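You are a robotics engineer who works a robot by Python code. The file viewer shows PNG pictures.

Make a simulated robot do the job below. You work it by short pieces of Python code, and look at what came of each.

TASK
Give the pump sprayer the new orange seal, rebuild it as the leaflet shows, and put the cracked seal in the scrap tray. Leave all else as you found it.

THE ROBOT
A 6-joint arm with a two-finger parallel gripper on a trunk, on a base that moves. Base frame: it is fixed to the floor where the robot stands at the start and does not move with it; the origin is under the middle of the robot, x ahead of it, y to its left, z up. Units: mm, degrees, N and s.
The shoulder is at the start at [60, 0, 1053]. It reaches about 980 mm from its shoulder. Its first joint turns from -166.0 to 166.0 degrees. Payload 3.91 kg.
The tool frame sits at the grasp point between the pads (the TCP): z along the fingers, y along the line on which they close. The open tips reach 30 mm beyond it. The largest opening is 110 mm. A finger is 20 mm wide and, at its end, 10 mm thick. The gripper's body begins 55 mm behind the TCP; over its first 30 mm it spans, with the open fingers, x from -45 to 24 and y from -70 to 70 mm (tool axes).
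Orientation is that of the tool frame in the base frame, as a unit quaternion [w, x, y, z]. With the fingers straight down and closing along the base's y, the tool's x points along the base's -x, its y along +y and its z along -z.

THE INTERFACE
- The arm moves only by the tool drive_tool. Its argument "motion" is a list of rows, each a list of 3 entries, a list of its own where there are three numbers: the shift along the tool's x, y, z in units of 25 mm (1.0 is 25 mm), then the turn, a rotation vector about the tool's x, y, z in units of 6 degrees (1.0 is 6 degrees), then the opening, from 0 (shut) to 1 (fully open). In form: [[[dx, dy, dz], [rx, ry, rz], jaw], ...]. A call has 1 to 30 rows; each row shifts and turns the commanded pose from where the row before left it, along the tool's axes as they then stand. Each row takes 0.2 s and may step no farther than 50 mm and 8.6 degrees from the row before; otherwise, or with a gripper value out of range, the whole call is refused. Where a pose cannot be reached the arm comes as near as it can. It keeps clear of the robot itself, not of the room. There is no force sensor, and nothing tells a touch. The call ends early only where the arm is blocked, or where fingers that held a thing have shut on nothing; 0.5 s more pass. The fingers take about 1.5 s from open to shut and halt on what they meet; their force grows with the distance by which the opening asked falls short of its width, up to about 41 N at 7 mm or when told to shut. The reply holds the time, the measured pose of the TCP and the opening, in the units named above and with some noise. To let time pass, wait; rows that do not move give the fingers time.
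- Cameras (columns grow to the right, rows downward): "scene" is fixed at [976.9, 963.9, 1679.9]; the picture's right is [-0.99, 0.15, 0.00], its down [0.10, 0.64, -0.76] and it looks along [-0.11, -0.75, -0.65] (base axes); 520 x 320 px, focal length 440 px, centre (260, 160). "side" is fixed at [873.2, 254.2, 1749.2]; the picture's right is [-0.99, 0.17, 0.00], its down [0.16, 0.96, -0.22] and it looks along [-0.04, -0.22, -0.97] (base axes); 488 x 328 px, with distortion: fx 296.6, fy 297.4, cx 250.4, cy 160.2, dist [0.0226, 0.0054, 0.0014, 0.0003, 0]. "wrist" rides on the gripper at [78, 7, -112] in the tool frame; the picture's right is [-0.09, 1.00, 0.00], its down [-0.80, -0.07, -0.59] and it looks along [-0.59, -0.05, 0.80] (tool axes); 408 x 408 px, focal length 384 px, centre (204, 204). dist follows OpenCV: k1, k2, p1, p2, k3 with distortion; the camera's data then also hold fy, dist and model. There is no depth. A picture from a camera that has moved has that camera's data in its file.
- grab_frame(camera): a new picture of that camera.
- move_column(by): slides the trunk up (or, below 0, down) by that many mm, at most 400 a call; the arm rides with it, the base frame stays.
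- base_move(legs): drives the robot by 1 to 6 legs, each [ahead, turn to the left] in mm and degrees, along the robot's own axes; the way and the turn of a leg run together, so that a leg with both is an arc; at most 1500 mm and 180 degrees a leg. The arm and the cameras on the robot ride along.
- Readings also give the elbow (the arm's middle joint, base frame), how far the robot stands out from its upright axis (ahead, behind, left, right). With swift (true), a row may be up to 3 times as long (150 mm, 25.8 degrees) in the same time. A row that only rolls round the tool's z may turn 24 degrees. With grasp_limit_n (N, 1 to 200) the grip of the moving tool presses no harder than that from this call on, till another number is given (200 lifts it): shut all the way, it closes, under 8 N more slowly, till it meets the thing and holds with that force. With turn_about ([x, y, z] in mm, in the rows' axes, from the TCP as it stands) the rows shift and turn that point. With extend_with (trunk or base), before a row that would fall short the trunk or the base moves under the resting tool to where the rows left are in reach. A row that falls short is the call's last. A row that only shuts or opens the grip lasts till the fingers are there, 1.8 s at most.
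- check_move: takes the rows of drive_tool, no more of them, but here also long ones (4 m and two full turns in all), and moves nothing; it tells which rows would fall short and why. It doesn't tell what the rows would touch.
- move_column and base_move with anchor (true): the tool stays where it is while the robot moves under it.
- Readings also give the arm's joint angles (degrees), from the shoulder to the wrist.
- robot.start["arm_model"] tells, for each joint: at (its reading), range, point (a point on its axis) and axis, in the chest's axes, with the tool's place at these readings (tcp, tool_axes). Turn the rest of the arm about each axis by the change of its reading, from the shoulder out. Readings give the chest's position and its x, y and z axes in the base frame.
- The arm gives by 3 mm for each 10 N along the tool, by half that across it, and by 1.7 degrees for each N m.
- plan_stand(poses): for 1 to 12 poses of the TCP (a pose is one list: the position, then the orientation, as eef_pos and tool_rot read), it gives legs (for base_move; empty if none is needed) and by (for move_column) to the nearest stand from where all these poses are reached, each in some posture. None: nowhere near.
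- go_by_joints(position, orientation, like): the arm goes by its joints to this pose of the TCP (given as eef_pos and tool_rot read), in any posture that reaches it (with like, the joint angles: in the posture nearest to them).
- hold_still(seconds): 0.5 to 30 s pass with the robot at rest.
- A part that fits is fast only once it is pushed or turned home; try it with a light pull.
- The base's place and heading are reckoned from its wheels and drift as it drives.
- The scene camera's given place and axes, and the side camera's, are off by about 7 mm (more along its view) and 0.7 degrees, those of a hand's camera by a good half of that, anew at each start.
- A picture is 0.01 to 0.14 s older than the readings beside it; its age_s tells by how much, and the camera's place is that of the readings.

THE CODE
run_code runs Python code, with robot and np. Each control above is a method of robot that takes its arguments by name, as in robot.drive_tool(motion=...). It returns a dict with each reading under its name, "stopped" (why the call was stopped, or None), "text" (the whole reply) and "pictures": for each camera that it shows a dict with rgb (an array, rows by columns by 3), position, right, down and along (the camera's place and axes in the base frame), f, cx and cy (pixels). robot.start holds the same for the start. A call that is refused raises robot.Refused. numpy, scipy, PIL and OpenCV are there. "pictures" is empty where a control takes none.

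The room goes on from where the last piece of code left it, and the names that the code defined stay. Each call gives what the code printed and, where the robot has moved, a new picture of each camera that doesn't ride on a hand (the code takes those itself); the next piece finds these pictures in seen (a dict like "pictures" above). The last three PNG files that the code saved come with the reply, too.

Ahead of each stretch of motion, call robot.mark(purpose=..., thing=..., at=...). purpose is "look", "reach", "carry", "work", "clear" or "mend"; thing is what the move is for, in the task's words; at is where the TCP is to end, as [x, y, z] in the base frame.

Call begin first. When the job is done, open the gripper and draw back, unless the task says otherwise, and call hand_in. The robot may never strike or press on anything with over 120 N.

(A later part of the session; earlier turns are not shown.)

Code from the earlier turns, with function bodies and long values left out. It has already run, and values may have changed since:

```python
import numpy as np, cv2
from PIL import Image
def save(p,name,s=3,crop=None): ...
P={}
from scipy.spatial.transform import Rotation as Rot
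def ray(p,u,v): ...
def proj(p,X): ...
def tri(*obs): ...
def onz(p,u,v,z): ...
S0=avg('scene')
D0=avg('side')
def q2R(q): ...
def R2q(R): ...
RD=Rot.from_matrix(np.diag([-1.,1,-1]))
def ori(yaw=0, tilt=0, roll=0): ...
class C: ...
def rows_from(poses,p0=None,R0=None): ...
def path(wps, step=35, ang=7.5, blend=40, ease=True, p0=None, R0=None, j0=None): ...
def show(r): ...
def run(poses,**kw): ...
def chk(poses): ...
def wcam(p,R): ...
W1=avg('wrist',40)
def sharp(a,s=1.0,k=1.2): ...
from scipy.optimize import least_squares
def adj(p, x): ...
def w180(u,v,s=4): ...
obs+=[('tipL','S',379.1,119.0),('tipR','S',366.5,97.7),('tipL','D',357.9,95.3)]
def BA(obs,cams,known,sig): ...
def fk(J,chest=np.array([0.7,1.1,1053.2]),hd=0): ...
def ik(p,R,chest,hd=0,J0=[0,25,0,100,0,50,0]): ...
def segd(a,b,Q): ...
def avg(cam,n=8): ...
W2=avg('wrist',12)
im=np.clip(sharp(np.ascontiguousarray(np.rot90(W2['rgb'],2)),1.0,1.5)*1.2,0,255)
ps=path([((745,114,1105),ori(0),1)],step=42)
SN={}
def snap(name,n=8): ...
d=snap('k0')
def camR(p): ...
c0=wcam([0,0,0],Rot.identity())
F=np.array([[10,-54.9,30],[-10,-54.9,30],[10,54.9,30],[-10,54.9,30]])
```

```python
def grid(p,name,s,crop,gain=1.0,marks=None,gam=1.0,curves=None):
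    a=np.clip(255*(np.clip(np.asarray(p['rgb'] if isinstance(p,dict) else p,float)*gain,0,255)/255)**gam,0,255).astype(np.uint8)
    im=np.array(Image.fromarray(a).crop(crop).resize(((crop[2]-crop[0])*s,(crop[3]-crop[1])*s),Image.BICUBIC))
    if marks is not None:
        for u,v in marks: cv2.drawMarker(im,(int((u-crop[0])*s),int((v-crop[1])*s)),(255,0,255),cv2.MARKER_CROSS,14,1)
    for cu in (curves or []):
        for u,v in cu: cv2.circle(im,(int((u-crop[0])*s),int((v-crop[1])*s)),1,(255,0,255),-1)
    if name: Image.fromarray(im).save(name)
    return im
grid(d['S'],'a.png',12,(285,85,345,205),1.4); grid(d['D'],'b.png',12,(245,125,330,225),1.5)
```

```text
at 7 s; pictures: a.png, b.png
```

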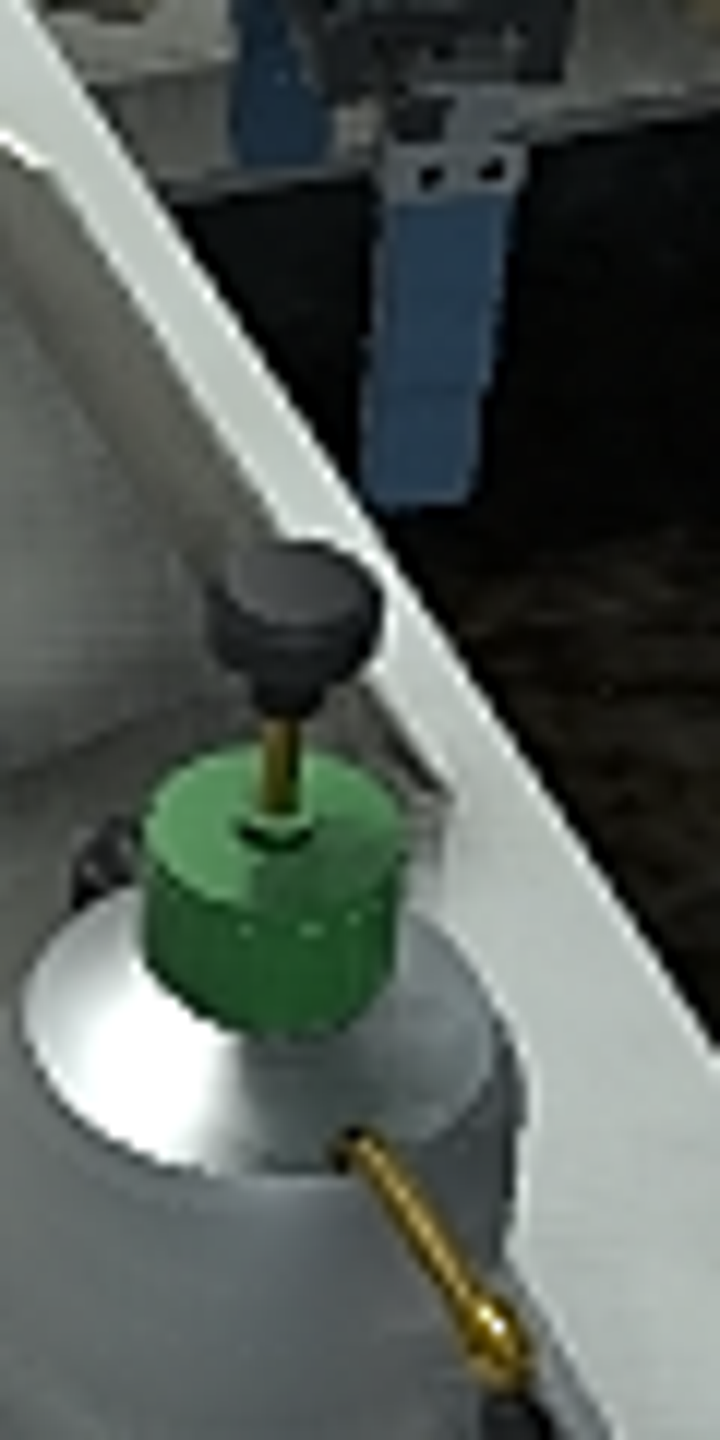

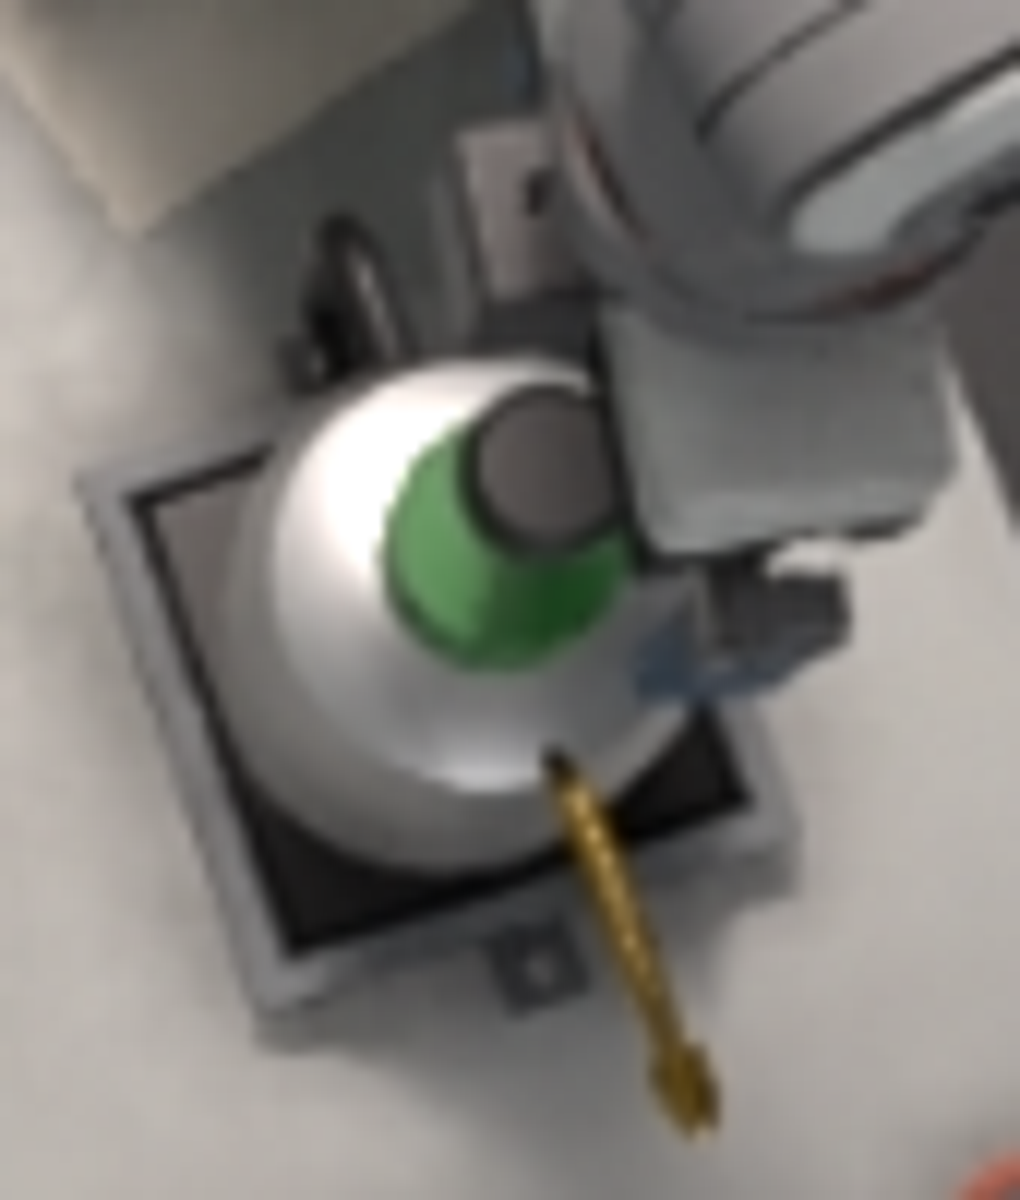

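```python
HE0=(np.array([78.2,5.4,-111.0]),Rot.from_rotvec([-27.63,-30.21,91.5],degrees=True))
def pose_est(r,Wp=None):
    a=np.array(r['eef_pos']);Ra=q2R(r['tool_rot'])
    b,Rb,_=fk(r['joint angles'],np.array([282.3,2.45,r['chest position'][2]]),0.05); b=b+FKOFF
    return (a+b)/2,Rot.concatenate([Ra,Rb]).mean()
FKOFF=np.array([-0.3,-0.4,-0.2])
shots={'start':(np.array([473.1,-149.2,919.9]),RD,True),'W1':(np.array([440.1,-279.9,1160.1]),q2R([0.24,-0.116,0.963,0.031]),True),
       'W2':(np.array([722.2,-278.4,1159.9]),q2R([0.24,-0.117,0.963,0.032]),False),'k0':(*pose_est(C.last),False)}
OB=[]  # (point, camera, u, v, sigma)
for k,c,u,v in obs:
    if k.startswith('tip') or k in('knob','nozzle'): continue
    OB.append((k,'W1' if c=='W' else c,u,v,1.5 if k.startswith('tray') else .6))
for k,(u,v) in {'leafbaseB':(398,343),'fixA':(634,428),'plateA':(1420,372),'red':(647,880),'fixD':(1157,303),'knob':(838,437),'nozzle':(1608,40),'nozb':(1072,141),'gus':(166,455),'screw':(1158,2)}.items(): OB.append((k,'k0',u/4,v/4,.7))
OB+=[('knob','S',285+295/12,85+584/12,.5),('knob','D',245+547/12,125+469/12,.4),('nozzle','S',285+508/12,85+1372/12,.7),('nozzle','D',245+698/12,125+1137/12,.5),
 ('nozb','S',285+350/12,85+1153/12,.5),('nozb','D',245+555/12,125+765/12,.5),('gus','S',250+105/8,115+350/8,.6),('gus','D',175+555/8,997/8,.7),('screw','S',250+525/8,115+895/8,.4),('screw','D',245+537/12,125+966/12,.4),
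 ('leafTopFar','W2',*w180(1146,688,3),3)]
TOOL=[('start','S',(0,60,30),379.1,119.0,.6),('start','S',(0,-57,30),366.5,97.8,.6),('start','D',(0,60,30),357.9,95.4,.6),
      ('k0','S',(0,60,30),285+416/12,85+505/12,.5),('k0','S',(0,-56,30),285+283/12,85+167/12,.5),('k0','D',(0,60,30),245+688/12,125+693/12,.8)]
FING=[((1,-54.9),240/4,572/4),((-1,-54.9),293/4,725/4),((1,54.9),1354/4,484/4),((-1,54.9),1333/4,653/4)]
CIRC=[]  # (circle name, camera, uv array, sigma)
CIRC0={} # name: (axis name, z, r)
AX0={}
def mkcam(p,R):
    M=R.as_matrix(); return dict(position=p,right=M[:,0],down=M[:,1],along=M[:,2],f=384.3,cx=204.,cy=204.)
def rays(p,uv):
    uv=np.atleast_2d(uv).astype(float); fx=p['f']; fy=p.get('fy',fx)
    if 'dist' in p:
        xy=cv2.undistortPoints(uv[:,None,:],np.array([[fx,0,p['cx']],[0,fy,p['cy']],[0,0,1]]),np.array(p['dist']))[:,0]
    else: xy=(uv-[p['cx'],p['cy']])/[fx,fy]
    return xy[:,:1]*p['right']+xy[:,1:]*p['down']+p['along']
def circres(cam,uv,c,r):
    D=rays(cam,uv); t=(c[2]-cam['position'][2])/D[:,2]; X=cam['position']+D*t[:,None]
    return (np.linalg.norm(X[:,:2]-c[:2],axis=1)-r)*cam['f']/t
class G: pass
def GBA(verbose=True):
    names=sorted({o[0] for o in OB}); sn=list(shots); cn=list(CIRC0); an=list(AX0)
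    n0=23; n1=n0+6*len(sn); n2=n1+3*len(names); n3=n2+2*len(an)
    def un(x):
        cs={'S':adj(S0,x[:6]),'D':adj(D0,x[6:12])}; he=(HE0[0]+x[12:15],Rot.from_rotvec(x[15:18],degrees=True)*HE0[1]); tp={}
        for i,s in enumerate(sn):
            p,R,old=shots[s]; e=x[n0+6*i:n0+6*i+6]; p=p+e[:3]; R=Rot.from_rotvec(e[3:],degrees=True)*R
            if old: H=Rot.from_euler('z',x[20],degrees=True); p=H.apply(p)+[x[18],x[19],0]; R=H*R
            tp[s]=(p,R); cs[s]=mkcam(p+R.apply(he[0]),R*he[1])
        pts={n:x[n1+3*i:n1+3*i+3] for i,n in enumerate(names)}
        ax={n:x[n2+2*i:n2+2*i+2] for i,n in enumerate(an)}
        ci={n:(np.r_[ax[CIRC0[n][0]],x[n3+2*i]],x[n3+2*i+1]) for i,n in enumerate(cn)}
        return cs,he,tp,pts,ci
    x0=np.zeros(n3+2*len(cn)); cs=un(x0)[0]
    for i,n in enumerate(names): x0[n1+3*i:n1+3*i+3]=tri(*[(cs[c],u,v) for k,c,u,v,s in OB if k==n])[0]
    for i,n in enumerate(an): x0[n2+2*i:n2+2*i+2]=AX0[n]
    for i,n in enumerate(cn): x0[n3+2*i:n3+2*i+2]=CIRC0[n][1:]
    sg=np.r_[[6]*3,[.6]*3,[6]*3,[.6]*3,[3.5]*3,[.3]*3,5,5,.4,1,.7,np.tile([.35]*3+[.08]*3,len(sn))]
    def f(x):
        cs,he,tp,pts,ci=un(x); r=[x[:n1]/sg]
        for k,c,u,v,s in OB: r.append((proj(cs[c],pts[k])[0]-[u,v])/s)
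        for sh,c,t,u,v,s in TOOL: r.append((proj(cs[c],tp[sh][0]+tp[sh][1].apply(t))[0]-[u,v])/s)
        hc=mkcam(*he)
        for (sx,y),u,v in FING: r.append((proj(hc,[sx*(10+x[21]),y,30+x[22]])[0]-[u,v])/.4)
        for n,c,uv,s in CIRC: r.append(circres(cs[c],uv,*ci[n])/s/np.sqrt(max(1,len(uv)/8)))
        r.append((x[n3:]-x0[n3:])/30)
        return np.concatenate(r)
    s=least_squares(f,x0,loss='soft_l1')
    G.cs,G.he,G.tp,G.pts,G.ci=un(s.x); G.x=s.x
    if verbose:
        print('S',s.x[:6].round(2),'D',s.x[6:12].round(2),'HE',s.x[12:18].round(2),'odo/fing',s.x[18:23].round(2),'cost',round(s.cost,1))
        for n,(c,r) in G.ci.items(): print(n,c.round(1),round(r,2))
GBA()
for k,v in G.pts.items(): print(k,v.round(1))
```

```text
S [ 0.86  0.12 -0.84 -0.08 -0.91  0.95] D [-1.79  2.87 -1.83 -0.04 -0.47  0.09] HE [-3.19  4.4   2.55  0.36  0.35 -0.01] odo/fing [10.6   2.9   0.13 -0.74 -0.15] cost 23.2
disc [ 957.1 -153.8  771. ]
fixA [840.8  53.4 780.4]
fixC [668.3 187.5 787.1]
fixD [816.9 205.7 782.9]
gus [841.9 -95.3 765.2]
knob [ 751.9  119.  1016.5]
leafTopFar [ 955.4 -408.3 1026. ]
leafTopNear [ 777.8  -34.5 1024.3]
leafbaseA [ 998.4 -394.6  758.7]
leafbaseB [814.5 -15.5 763.3]
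leafbot [646.7 -98.5 764.7]
nozb [744.5 166.5 898.6]
nozzle [731.7 256.6 919.7]
plateA [851.6 289.  764.1]
plateB [765.7 278.1 768.7]
plateC [739.  453.3 764.4]
plateD [824.6 464.4 768.6]
red [1024.1   25.7  765. ]
ring [624.9 300.  775.8]
screw [742.3 206.2 766.5]
st1 [802.6 326.7 802.3]
st2 [788.9 415.  803.9]
tablecorner [534.1 445.5 762. ]
trayA [1193.8 -265.2  784.1]
trayB [1086.9 -268.6  792.5]
trayC [1063.8 -125.6  801.4]
trayD [1170.2 -116.6  793.2]
yellow [1128.2 -442.5  765.6]
at 7 s; pictures: none, as the robot has not moved
```

```python
def sync(w=1.0):
    p,R=pose_est(C.last); C.p=C.p+w*(p-C.p); C.R=Rot.from_rotvec(w*(R*C.R.inv()).as_rotvec())*C.R
sync(1.0); print(C.p,(C.R*RD.inv()).as_rotvec(degrees=True))
robot.mark(purpose='reach',thing='pump sprayer grip',at=[752,119,1025])
r=run(path([((752,119,1058),ori(0),0.62)],step=18))
def snap(name,n=8,add=True):
    d={'W':avg('wrist',n),'S':avg('scene',n),'D':avg('side',n),'cp':C.p.copy(),'cR':C.R,'w':C.last['width'],'r':{k:v for k,v in C.last.items() if k!='pictures'}}
    d['mp'],d['mR']=pose_est(C.last)
    SN[name]=d
    if add: shots[name]=(d['mp'],d['mR'],False)
    d['cam']=mkcam(d['mp']+d['mR'].apply(G.he[0]),d['mR']*G.he[1]); G.cs[name]=d['cam']
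    print('est',d['mp'].round(2),(d['mR']*C.R.inv()).as_rotvec(degrees=True).round(2))
    return d
d=snap('k1')
save(d['W'],'w.png',4)
```

```text
[ 744.62865296  114.46571568 1107.77301417] [ 0.32998563 -0.11211119 -0.26795452]
t 8.6 pos [753.3, 116.6, 1058.3] err [ 1.3 -2.4  0.3] rot err(base) [-0.23  0.11 -0.34] w 68.3 J [-15.7, 9.3, 0.0, 115.2, -0.2, 55.7, 16.1] stopped None
est [ 753.39  117.09 1058.47] [-0.22  0.14 -0.29]
at 9 s; pictures: scene, side, w.png
```

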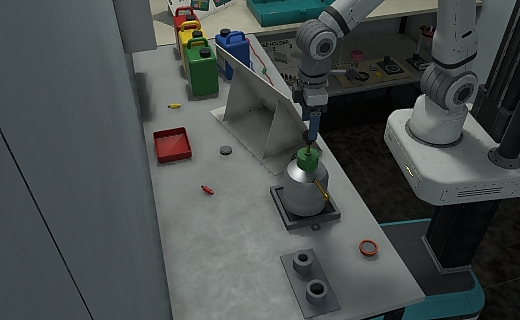

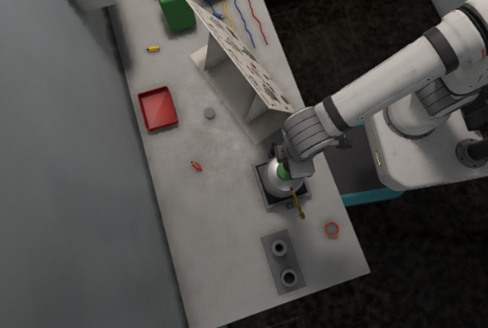

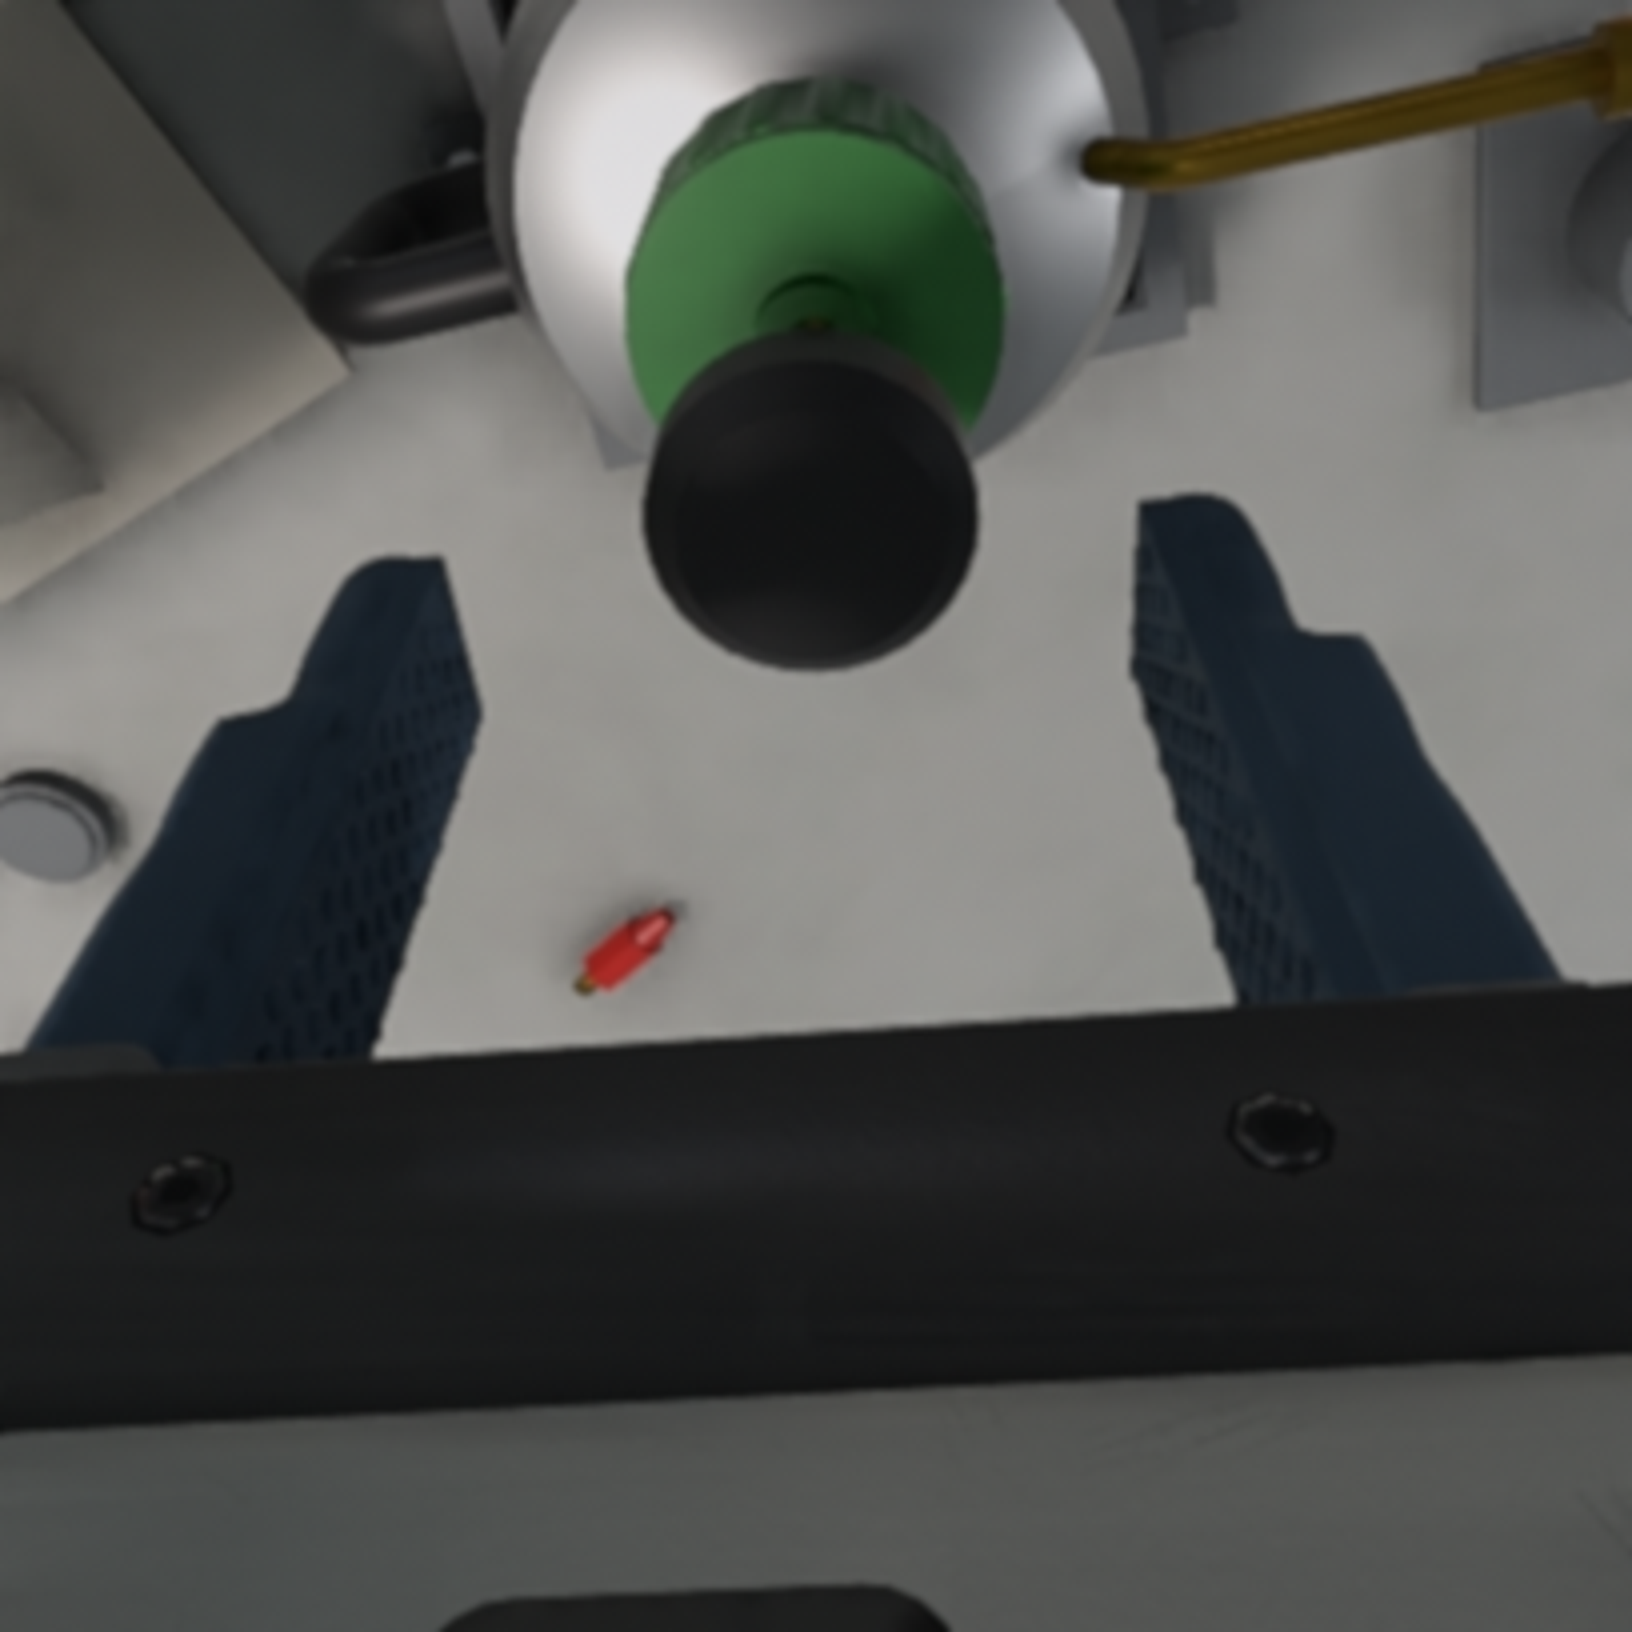

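```python
from scipy.ndimage import map_coordinates
def fromcam(Wp):
    R=camR(Wp)*HE0[1].inv(); return Wp['position']-R.apply(HE0[0]),R
for n in ['k0','k1']:
    p,R=fromcam(SN[n]['W']); print(n,p.round(2),(R*RD.inv()).as_rotvec(degrees=True).round(2),SN[n]['W']['position'])
def circ(c,r,a0=0,a1=360,n=60):
    a=np.radians(np.linspace(a0,a1,n)); return np.c_[c[0]+r*np.cos(a),c[1]+r*np.sin(a),np.full(n,c[2])]
def edges(img,cam,c,r,arcs,rng=4,dens=6,thr=4):
    out=[]
    for a0,a1 in arcs:
        n=max(2,int((a1-a0)/dens)); uv=proj(cam,circ(c,r,a0,a1,n)); tg=proj(cam,circ(c,r,a0+.5,a1+.5,n))-uv; tg/=np.linalg.norm(tg,axis=1)[:,None]; nn=np.c_[tg[:,1],-tg[:,0]]
        s=np.arange(-rng-1,rng+1.01,.125)
        for q,m in zip(uv,nn):
            X=q+s[:,None]*m
            if X.min()<1 or X[:,0].max()>img.shape[1]-1 or X[:,1].max()>img.shape[0]-1: continue
            v=np.stack([map_coordinates(img[...,k],[X[:,1]-.5,X[:,0]-.5],order=1) for k in range(3)],1)
            g=np.linalg.norm(v[8:]-v[:-8],axis=1); ss=s[4:-4]; i=g.argmax()
            if g[i]<thr or i<2 or i>len(g)-3: continue
            w=np.clip(g-0.5*g[i],0,None)*(abs(ss-ss[i])<1.6); out.append(q+m*(w@ss/w.sum()))
    return np.array(out)
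def fitc(cam,uv,c,r,fixr=False):
    s=least_squares(lambda x:circres(cam,uv,np.r_[x[:2],c[2]],r if fixr else x[2]),np.r_[c[:2],r],loss='soft_l1',f_scale=.4)
    return np.r_[s.x[:2],c[2]],s.x[2],np.sqrt(np.mean(s.fun**2))
def findc(img,cam,c,r,arcs,rng=6,fixr=False,it=3):
    c=np.array(c,float)
    for k in range(it):
        uv=edges(img,cam,c,r,arcs,rng if k==0 else min(rng,2.5)); c,r,e=fitc(cam,uv,c,r,fixr)
    return c,r,e,uv
ims=[]
spec={'knobrim':(1012.5,18,{'k0':[(-85,85)],'k1':[(-85,85)],'S':[(180,340)],'D':[(150,320)]}),
      'coltop':(960,27,{'k0':[(45,315)],'k1':[(45,315)],'S':[(20,170),(300,360)],'D':[(-60,0)]}),
      'shoulder':(895,56,{'k0':[(40,80),(230,320)],'k1':[(40,80),(230,320)],'S':[(-30,90)],'D':[(-70,60)]})}
found={}
for n,(z,r_,vs) in spec.items():
    for c,arcs in vs.items():
        img={'S':S0,'D':D0}[c]['rgb'] if c in 'SD' else SN[c]['W']['rgb']
        cc,rr,e,uv=findc(img,G.cs[c],[752,119,z],r_,arcs,6 if c[0]=='k' else 2,fixr=c in 'SD',it=1 if c in 'SD' else 3); found[n,c]=uv; print(n,c,cc.round(2),round(rr,2),round(e,2),len(uv))
a=grid(SN['k0']['W'],None,4,(110,0,310,180),curves=[found[n,'k0'] for n in spec]); b=grid(SN['k1']['W'],None,4,(110,0,310,180),curves=[found[n,'k1'] for n in spec])
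Image.fromarray(np.hstack([a,b])).save('a.png')
a=grid(S0,None,12,(280,122,340,192),1.3,curves=[found[n,'S'] for n in spec]); b=grid(D0,None,12,(255,140,315,210),1.3,curves=[found[n,'D'] for n in spec])
Image.fromarray(np.hstack([a,b])).save('b.png')
grid(d['S'],'c.png',12,(285,100,345,180),1.5)
```

```text
k0 [ 745.51  114.08 1107.63] [ 0.33 -0.12 -0.18] [ 667.1  119.1 1218.5]
k1 [ 754.44  117.56 1058.62] [-0.14  0.07 -0.27] [ 676.4  123.6 1169.7]
knobrim k0 [ 752.2   118.99 1012.5 ] 18.4 0.09 28
knobrim k1 [ 751.72  118.57 1012.5 ] 18.27 0.09 28
knobrim S [ 748.7   116.28 1012.5 ] 18.0 0.68 22
knobrim D [ 750.51  116.64 1012.5 ] 18.0 0.31 27
coltop k0 [748.52 118.95 960.  ] 26.19 0.92 38
coltop k1 [748.13 118.75 960.  ] 25.76 0.82 39
coltop S [753.67 126.9  960.  ] 27.0 2.63 27
coltop D [755.73 121.81 960.  ] 27.0 0.15 10
shoulder k0 [752.65 120.22 895.  ] 53.32 0.73 19
shoulder k1 [751.95 119.32 895.  ] 52.81 0.85 20
shoulder S [748.51 115.14 895.  ] 56.0 0.92 20
shoulder D [747.23 118.06 895.  ] 56.0 0.57 21
at 9 s; pictures: a.png, b.png, c.png
```

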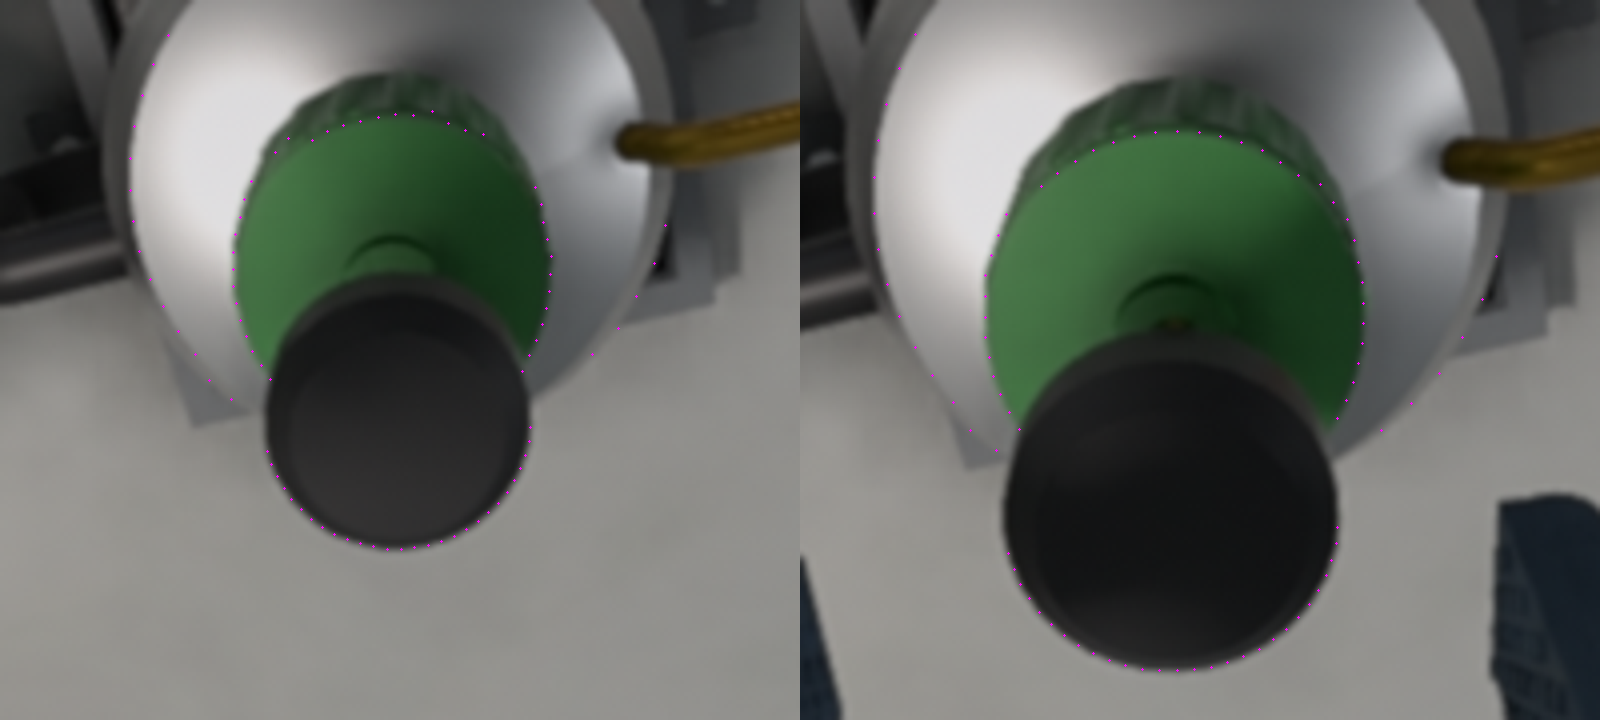

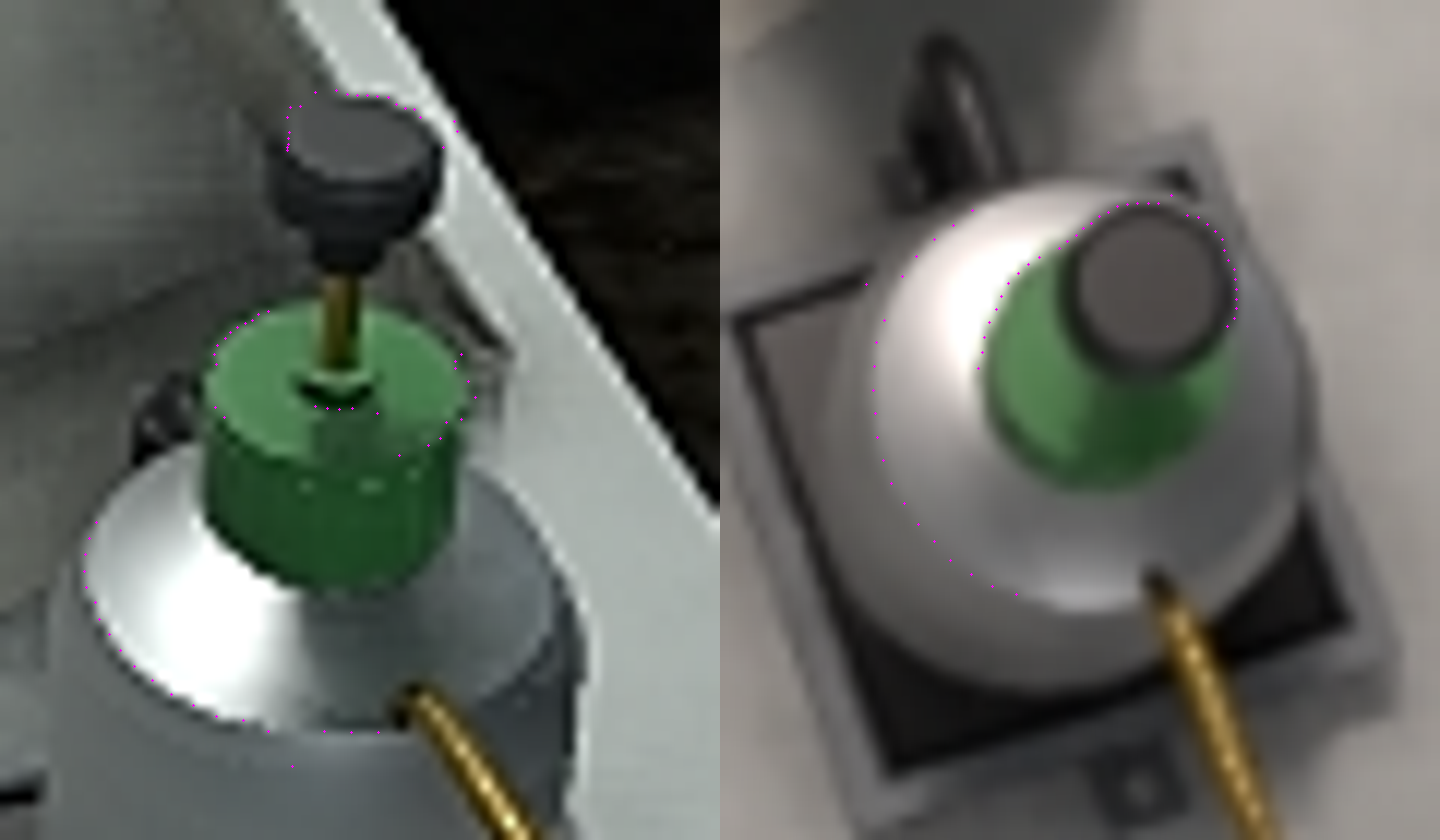

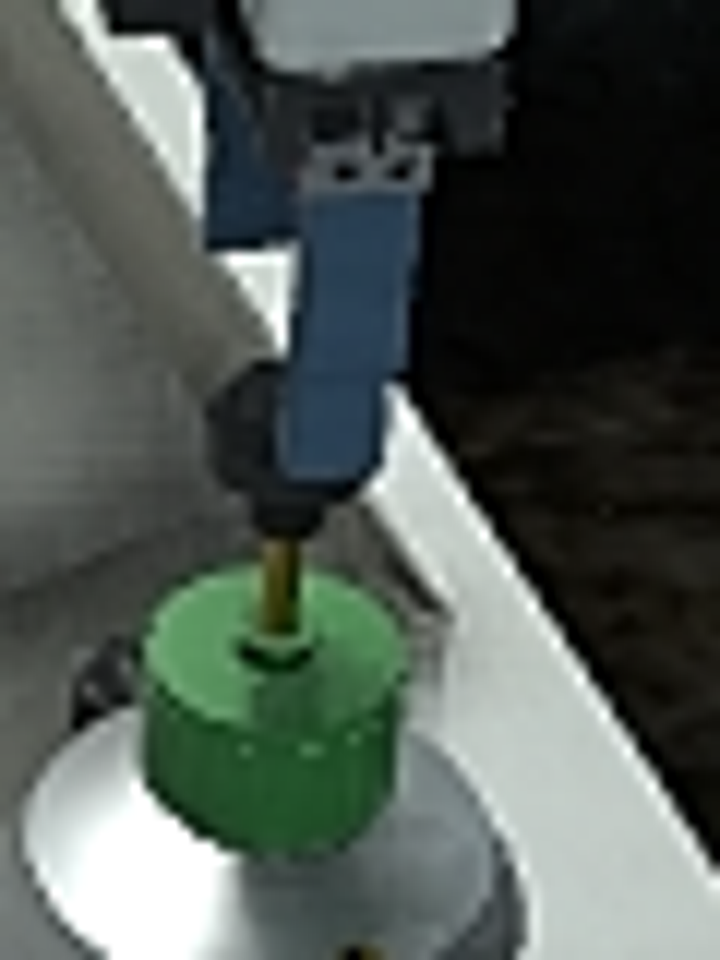

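```python
def pose_est(r,Wp=None):
    a=np.array(r['eef_pos']);Ra=q2R(r['tool_rot'])
    b,Rb,_=fk(r['joint angles'],np.array([282.3,2.45,r['chest position'][2]]),0.05); b=b+FKOFF
    L=[(a,Ra),(b,Rb)]
    if Wp is not None: L.append(fromcam(Wp))
    return np.mean([l[0] for l in L],0),Rot.concatenate([l[1] for l in L]).mean()
for n in ['k0','k1']:
    shots[n]=(*pose_est(SN[n]['r'],SN[n]['W']),False)
def imgof(c): return {'S':S0,'D':D0}[c]['rgb'] if c in('S','D') else SN[c]['W']['rgb']
spec={'knobrim':(1012.5,18,{'k0':[(-85,85)],'k1':[(-85,85)],'D':[(160,290)]}),
      'coltop':(948,27.2,{'k0':[(45,95),(150,210),(265,315)],'k1':[(45,95),(140,220),(265,315)],'S':[(175,235),(290,350)],'D':[(-60,0)]})}
CIRC.clear(); AX0['spr']=(752,119)
for n,(z,r_,vs) in spec.items():
    CIRC0[n]=('spr',z,r_)
    for c,arcs in vs.items():
        cc,rr,e,uv=findc(imgof(c),G.cs[c],[752,119,z],r_,arcs,3 if c[0]=='k' else 2,fixr=c in 'SD',it=1 if c in 'SD' else 3); CIRC.append((n,c,uv,.4 if c[0]=='k' else .8)); print(n,c,cc.round(2),round(rr,2),round(e,2),len(uv))
for k,(u,v) in {'leafbaseB':(349,372),'fixA':(607,469),'plateA':(1482,411),'red':(627,950),'fixD':(1189,335),'nozb':(1103,161),'gus':(103,489),'disc':(42,836)}.items(): OB.append((k,'k1',u/4,v/4,.6))
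TOOL+=[('k1','S',(0,39,30),285+333/12,100+480/12,.5),('k1','S',(-9.3,-35,30),285+203/12,100+248/12,.5)]
FING+=[((1,-34.15),443/4,556/4),((-1,-34.15),482/4,711/4),((1,34.15),1139/4,501/4),((-1,34.15),1131/4,666/4)]
GBA()
ax=G.ci['coltop'][0][:2]
prof=[(1016.5,15),(1012.5,18.3),(1002,18.3),(986,8),(952,8),(948,27.2),(914,27.2)]
cu=[proj(G.cs['S'],circ([*ax,z],r_,0,360,50)) for z,r_ in prof]
grid(S0,'a.png',24,(290,125,330,178),1.6,curves=cu)
for k,v in G.pts.items(): print(k,v.round(1),end='; ')
```

```text
Traceback (most recent call last):
  File "code18", line 9, in <module>
    shots[n]=(*pose_est(SN[n]['r'],SN[n]['W']),False)
                        ~~~~~^^^^^
KeyError: 'r'
at 9 s; pictures: none, as the robot has not moved
```

```python
SN['k0']['r']={'eef_pos':[744.6,114.5,1107.9],'tool_rot':[0.001,0.003,1.0,0.003],'joint angles':[-15.4,4.8,0.0,112.4,0.3,62.6,15.5],'chest position':[282.4,2.4,1052.8]}
for n in ['k0','k1']:
    shots[n]=(*pose_est(SN[n]['r'],SN[n]['W']),False)
def imgof(c): return {'S':S0,'D':D0}[c]['rgb'] if c in('S','D') else SN[c]['W']['rgb']
spec={'knobrim':(1012.5,18,{'k0':[(-85,85)],'k1':[(-85,85)],'D':[(160,290)]}),
      'coltop':(948,27.2,{'k0':[(45,95),(150,210),(265,315)],'k1':[(45,95),(140,220),(265,315)],'S':[(175,235),(290,350)],'D':[(-60,0)]})}
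CIRC.clear(); AX0['spr']=(752,119)
for n,(z,r_,vs) in spec.items():
    CIRC0[n]=('spr',z,r_)
    for c,arcs in vs.items():
        cc,rr,e,uv=findc(imgof(c),G.cs[c],[752,119,z],r_,arcs,3 if c[0]=='k' else 2,fixr=c in 'SD',it=1 if c in 'SD' else 3); CIRC.append((n,c,uv,.4 if c[0]=='k' else .8)); print(n,c,cc.round(2),round(rr,2),round(e,2),len(uv))
for k,(u,v) in {'leafbaseB':(349,372),'fixA':(607,469),'plateA':(1482,411),'red':(627,950),'fixD':(1189,335),'nozb':(1103,161),'gus':(103,489),'disc':(42,836)}.items(): OB.append((k,'k1',u/4,v/4,.6))
TOOL+=[('k1','S',(0,39,30),285+333/12,100+480/12,.5),('k1','S',(-9.3,-35,30),285+203/12,100+248/12,.5)]
FING+=[((1,-34.15),443/4,556/4),((-1,-34.15),482/4,711/4),((1,34.15),1139/4,501/4),((-1,34.15),1131/4,666/4)]
GBA()
ax=G.ci['coltop'][0][:2]
prof=[(1016.5,15),(1012.5,18.3),(1002,18.3),(986,8),(952,8),(948,27.2),(914,27.2)]
cu=[proj(G.cs['S'],circ([*ax,z],r_,0,360,50)) for z,r_ in prof]
grid(S0,'a.png',24,(290,125,330,178),1.6,curves=cu)
for k,v in G.pts.items(): print(k,v.round(1),end='; ')
```

```text
knobrim k0 [ 752.2   118.99 1012.5 ] 18.4 0.09 28
knobrim k1 [ 751.72  118.57 1012.5 ] 18.27 0.09 28
knobrim D [ 750.34  116.79 1012.5 ] 18.0 0.22 20
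coltop k0 [752.55 118.81 948.  ] 27.22 0.51 23
coltop k1 [752.22 118.24 948.  ] 27.16 0.26 24
coltop S [751.66 114.73 948.  ] 27.2 0.23 20
coltop D [754.51 120.02 948.  ] 27.2 0.19 10
S [ 1.68 -2.37 -0.98  0.04 -0.83  0.93] D [-0.12  3.39 -4.44 -0.04 -0.34  0.08] HE [-3.39  3.86  2.08  0.21  0.41 -0.1 ] odo/fing [11.23  4.52  0.04 -0.78 -0.58] cost 43.2
knobrim [ 752.2  118.8 1013. ] 18.36
coltop [752.2 118.8 949.9] 27.04
disc [ 956.1 -155.4  767.1]; fixA [840.7  53.6 780.1]; fixC [668.3 188.1 787.1]; fixD [816.7 206.1 782.9]; gus [841.4 -93.8 763.9]; knob [ 752.3  118.9 1016. ]; leafTopFar [ 954.9 -406.9 1025.7]; leafTopNear [ 778.1  -33.  1024.3]; leafbaseA [ 997.6 -393.6  757. ]; leafbaseB [814.2 -14.8 763. ]; leafbot [646.4 -97.  764.7]; nozb [744.8 166.8 898.5]; nozzle [731.8 257.  919.6]; plateA [851.2 289.8 764.7]; plateB [765.5 278.5 768.7]; plateC [738.8 453.3 764.4]; plateD [824.2 464.3 768.5]; red [1023.3   26.8  764.5]; ring [624.9 300.4 776. ]; screw [742.1 206.8 766.5]; st1 [802.4 327.  802.3]; st2 [788.7 415.1 804. ]; tablecorner [534.1 445.6 762.4]; trayA [1192.6 -263.9  782.6]; trayB [1086.  -267.3  791.1]; trayC [1062.9 -124.4  800.5]; trayD [1169.1 -115.4  792.1]; yellow [1127.2 -441.3  763.6];
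at 9 s; pictures: a.png
```

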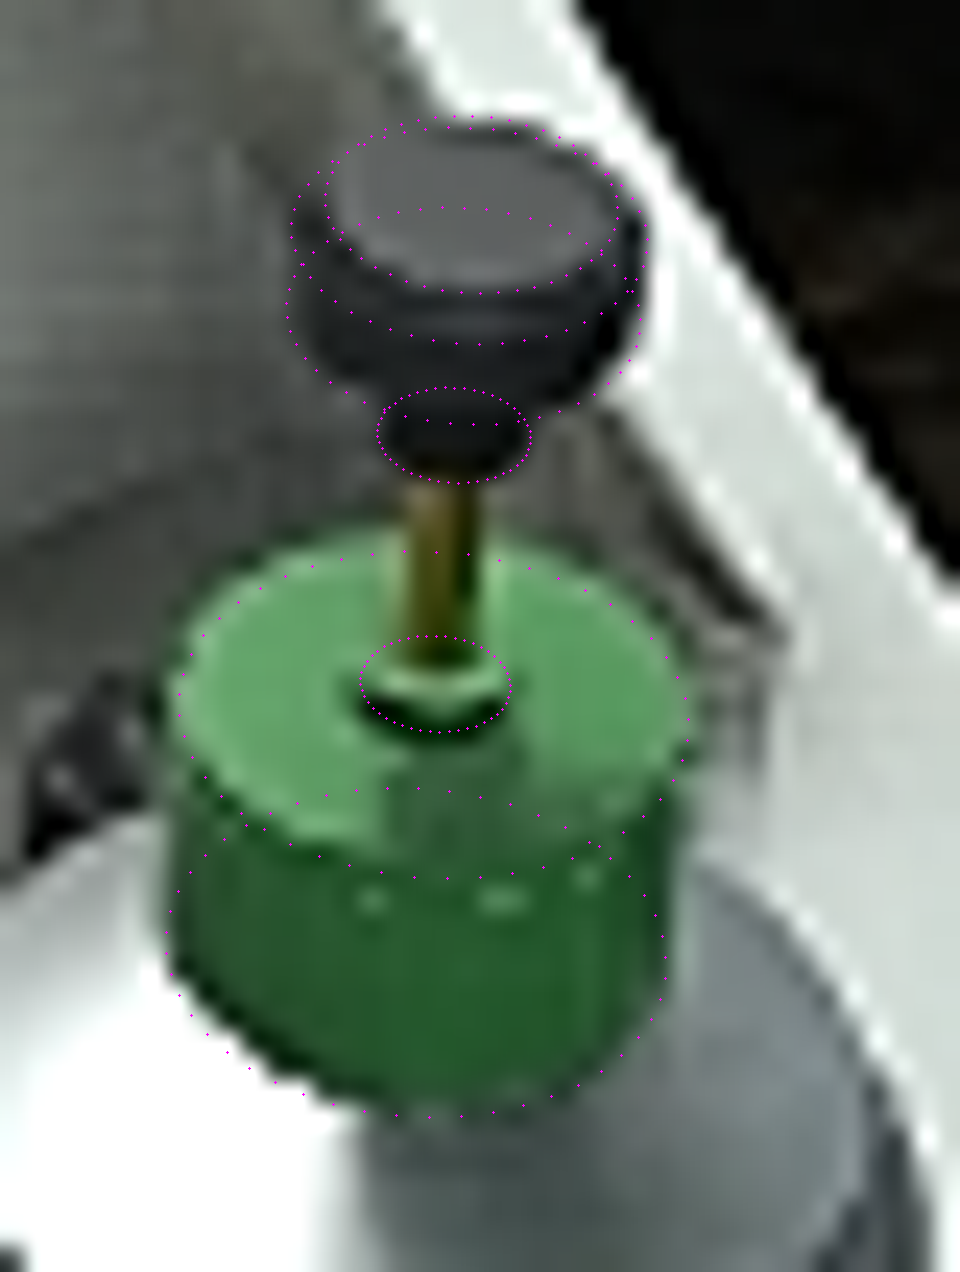

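```python
def snap(name,n=8,add=False):
    d={'W':avg('wrist',n),'S':avg('scene',n),'D':avg('side',n),'cp':C.p.copy(),'cR':C.R,'w':C.last['width'],'r':{k:v for k,v in C.last.items() if k!='pictures'}}
    d['mp'],d['mR']=pose_est(C.last,d['W'])
    SN[name]=d
    if add: shots[name]=(d['mp'],d['mR'],False)
    d['cam']=mkcam(d['mp']+d['mR'].apply(G.he[0]),d['mR']*G.he[1]); G.cs[name]=d['cam']
    print('est',d['mp'].round(2),'err',(d['mp']-C.p).round(2),(d['mR']*C.R.inv()).as_rotvec(degrees=True).round(2))
    return d
robot.mark(purpose='reach',thing='pump sprayer grip',at=[752,119,1023])
r=run(path([((751.5,119.6,1023),ori(0),0.47)],step=14))
d=snap('k2',add=True)
cc,rr,e,uv=findc(d['W']['rgb'],d['cam'],[752.2,118.8,1013],18.3,[(-70,70)],5); print(cc,rr,e)
save(d['W'],'w.png',3)
```

```text
t 10.1 pos [754.5, 119.2, 1022.3] err [ 3.  -0.4 -0.7] rot err(base) [-0.11  0.23 -0.11] w 51.0 J [-16.0, 12.2, 0.0, 117.8, -0.2, 50.2, 16.2] stopped None
est [ 754.25  119.8  1022.35] err [ 2.75  0.2  -0.65] [-0.17  0.23 -0.08]
[ 752.06371447  118.9030055  1013.        ] 18.370713721062153 0.15643593351657334
at 10 s; pictures: scene, side, w.png
```

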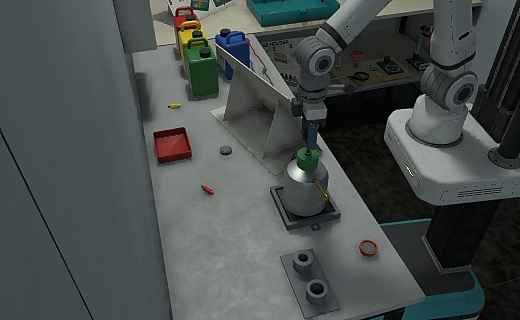

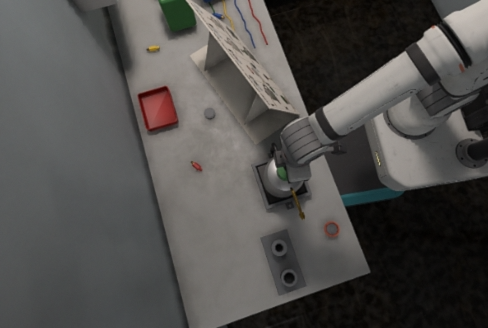

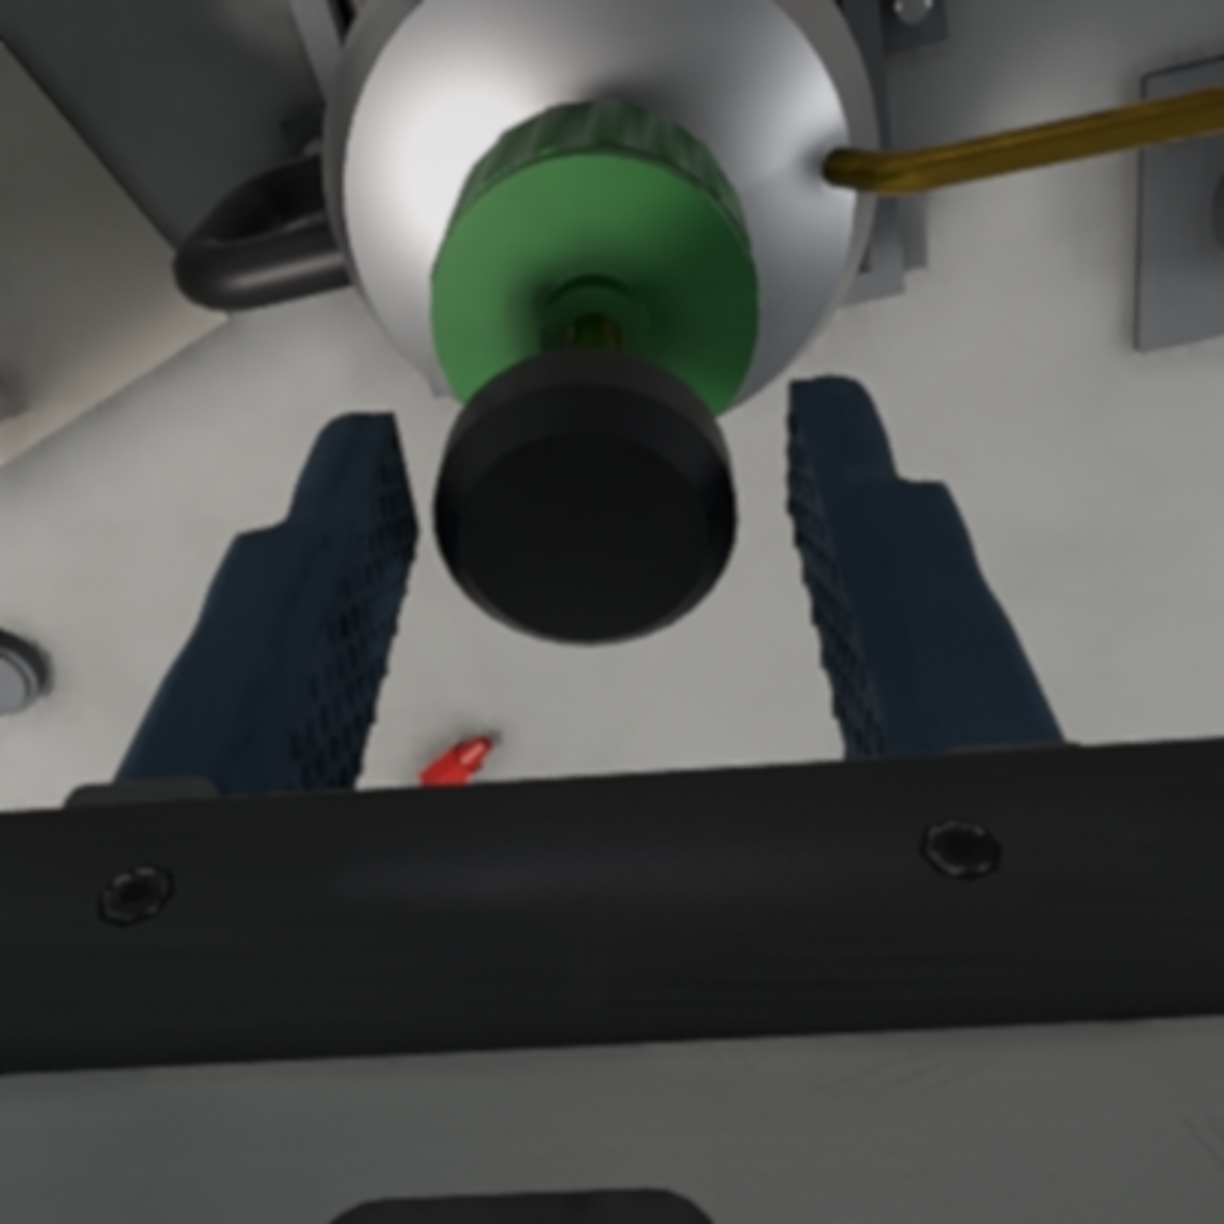

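```python
p=C.p+[-1.8,-0.7,0]
r=run([(p,C.R,0.40),(p,C.R,0.0)])
d=snap('k3')
cc,rr,e,uv=findc(d['W']['rgb'],d['cam'],[752.2,118.8,1013],18.3,[(-50,50)],5,fixr=True); print(cc,rr,e)
robot.mark(purpose='work',thing='pump sprayer grip',at=[752,119,1035])
r=run(path([(C.p+[0,0,12],)],step=3,ease=False))
d=snap('k4')
Image.fromarray(np.hstack([grid(SN[n]['W'],None,2,(0,0,408,300)) for n in ['k3','k4']])).save('w.png')
Image.fromarray(np.hstack([grid(SN[n]['S'],None,7,(260,100,360,240),1.4) for n in ['k3','k4']])).save('s.png')
```

```text
t 10.8 pos [752.8, 118.7, 1023.3] err [ 3.1 -0.2  0.3] rot err(base) [-0.11  0.11 -0.11] w 36.0 J [-16.0, 11.8, 0.0, 118.4, -0.3, 49.9, 16.2] stopped None
est [ 751.37  118.76 1022.19] err [ 1.67 -0.14 -0.81] [-0.19  0.12 -0.06]
[ 751.49320262  118.82416792 1013.        ] 18.3 0.17273213003877255
t 11.9 pos [751.2, 119.1, 1034.4] err [ 1.5  0.2 -0.6] rot err(base) [-0.11  0.11 -0.11] w 36.0 J [-16.1, 11.0, 0.0, 117.4, -0.2, 51.8, 16.3] stopped None
est [ 751.55  119.8  1033.67] err [ 1.85  0.9  -1.33] [-0.16  0.18 -0.07]
at 12 s; pictures: scene, side, w.png, s.png
```

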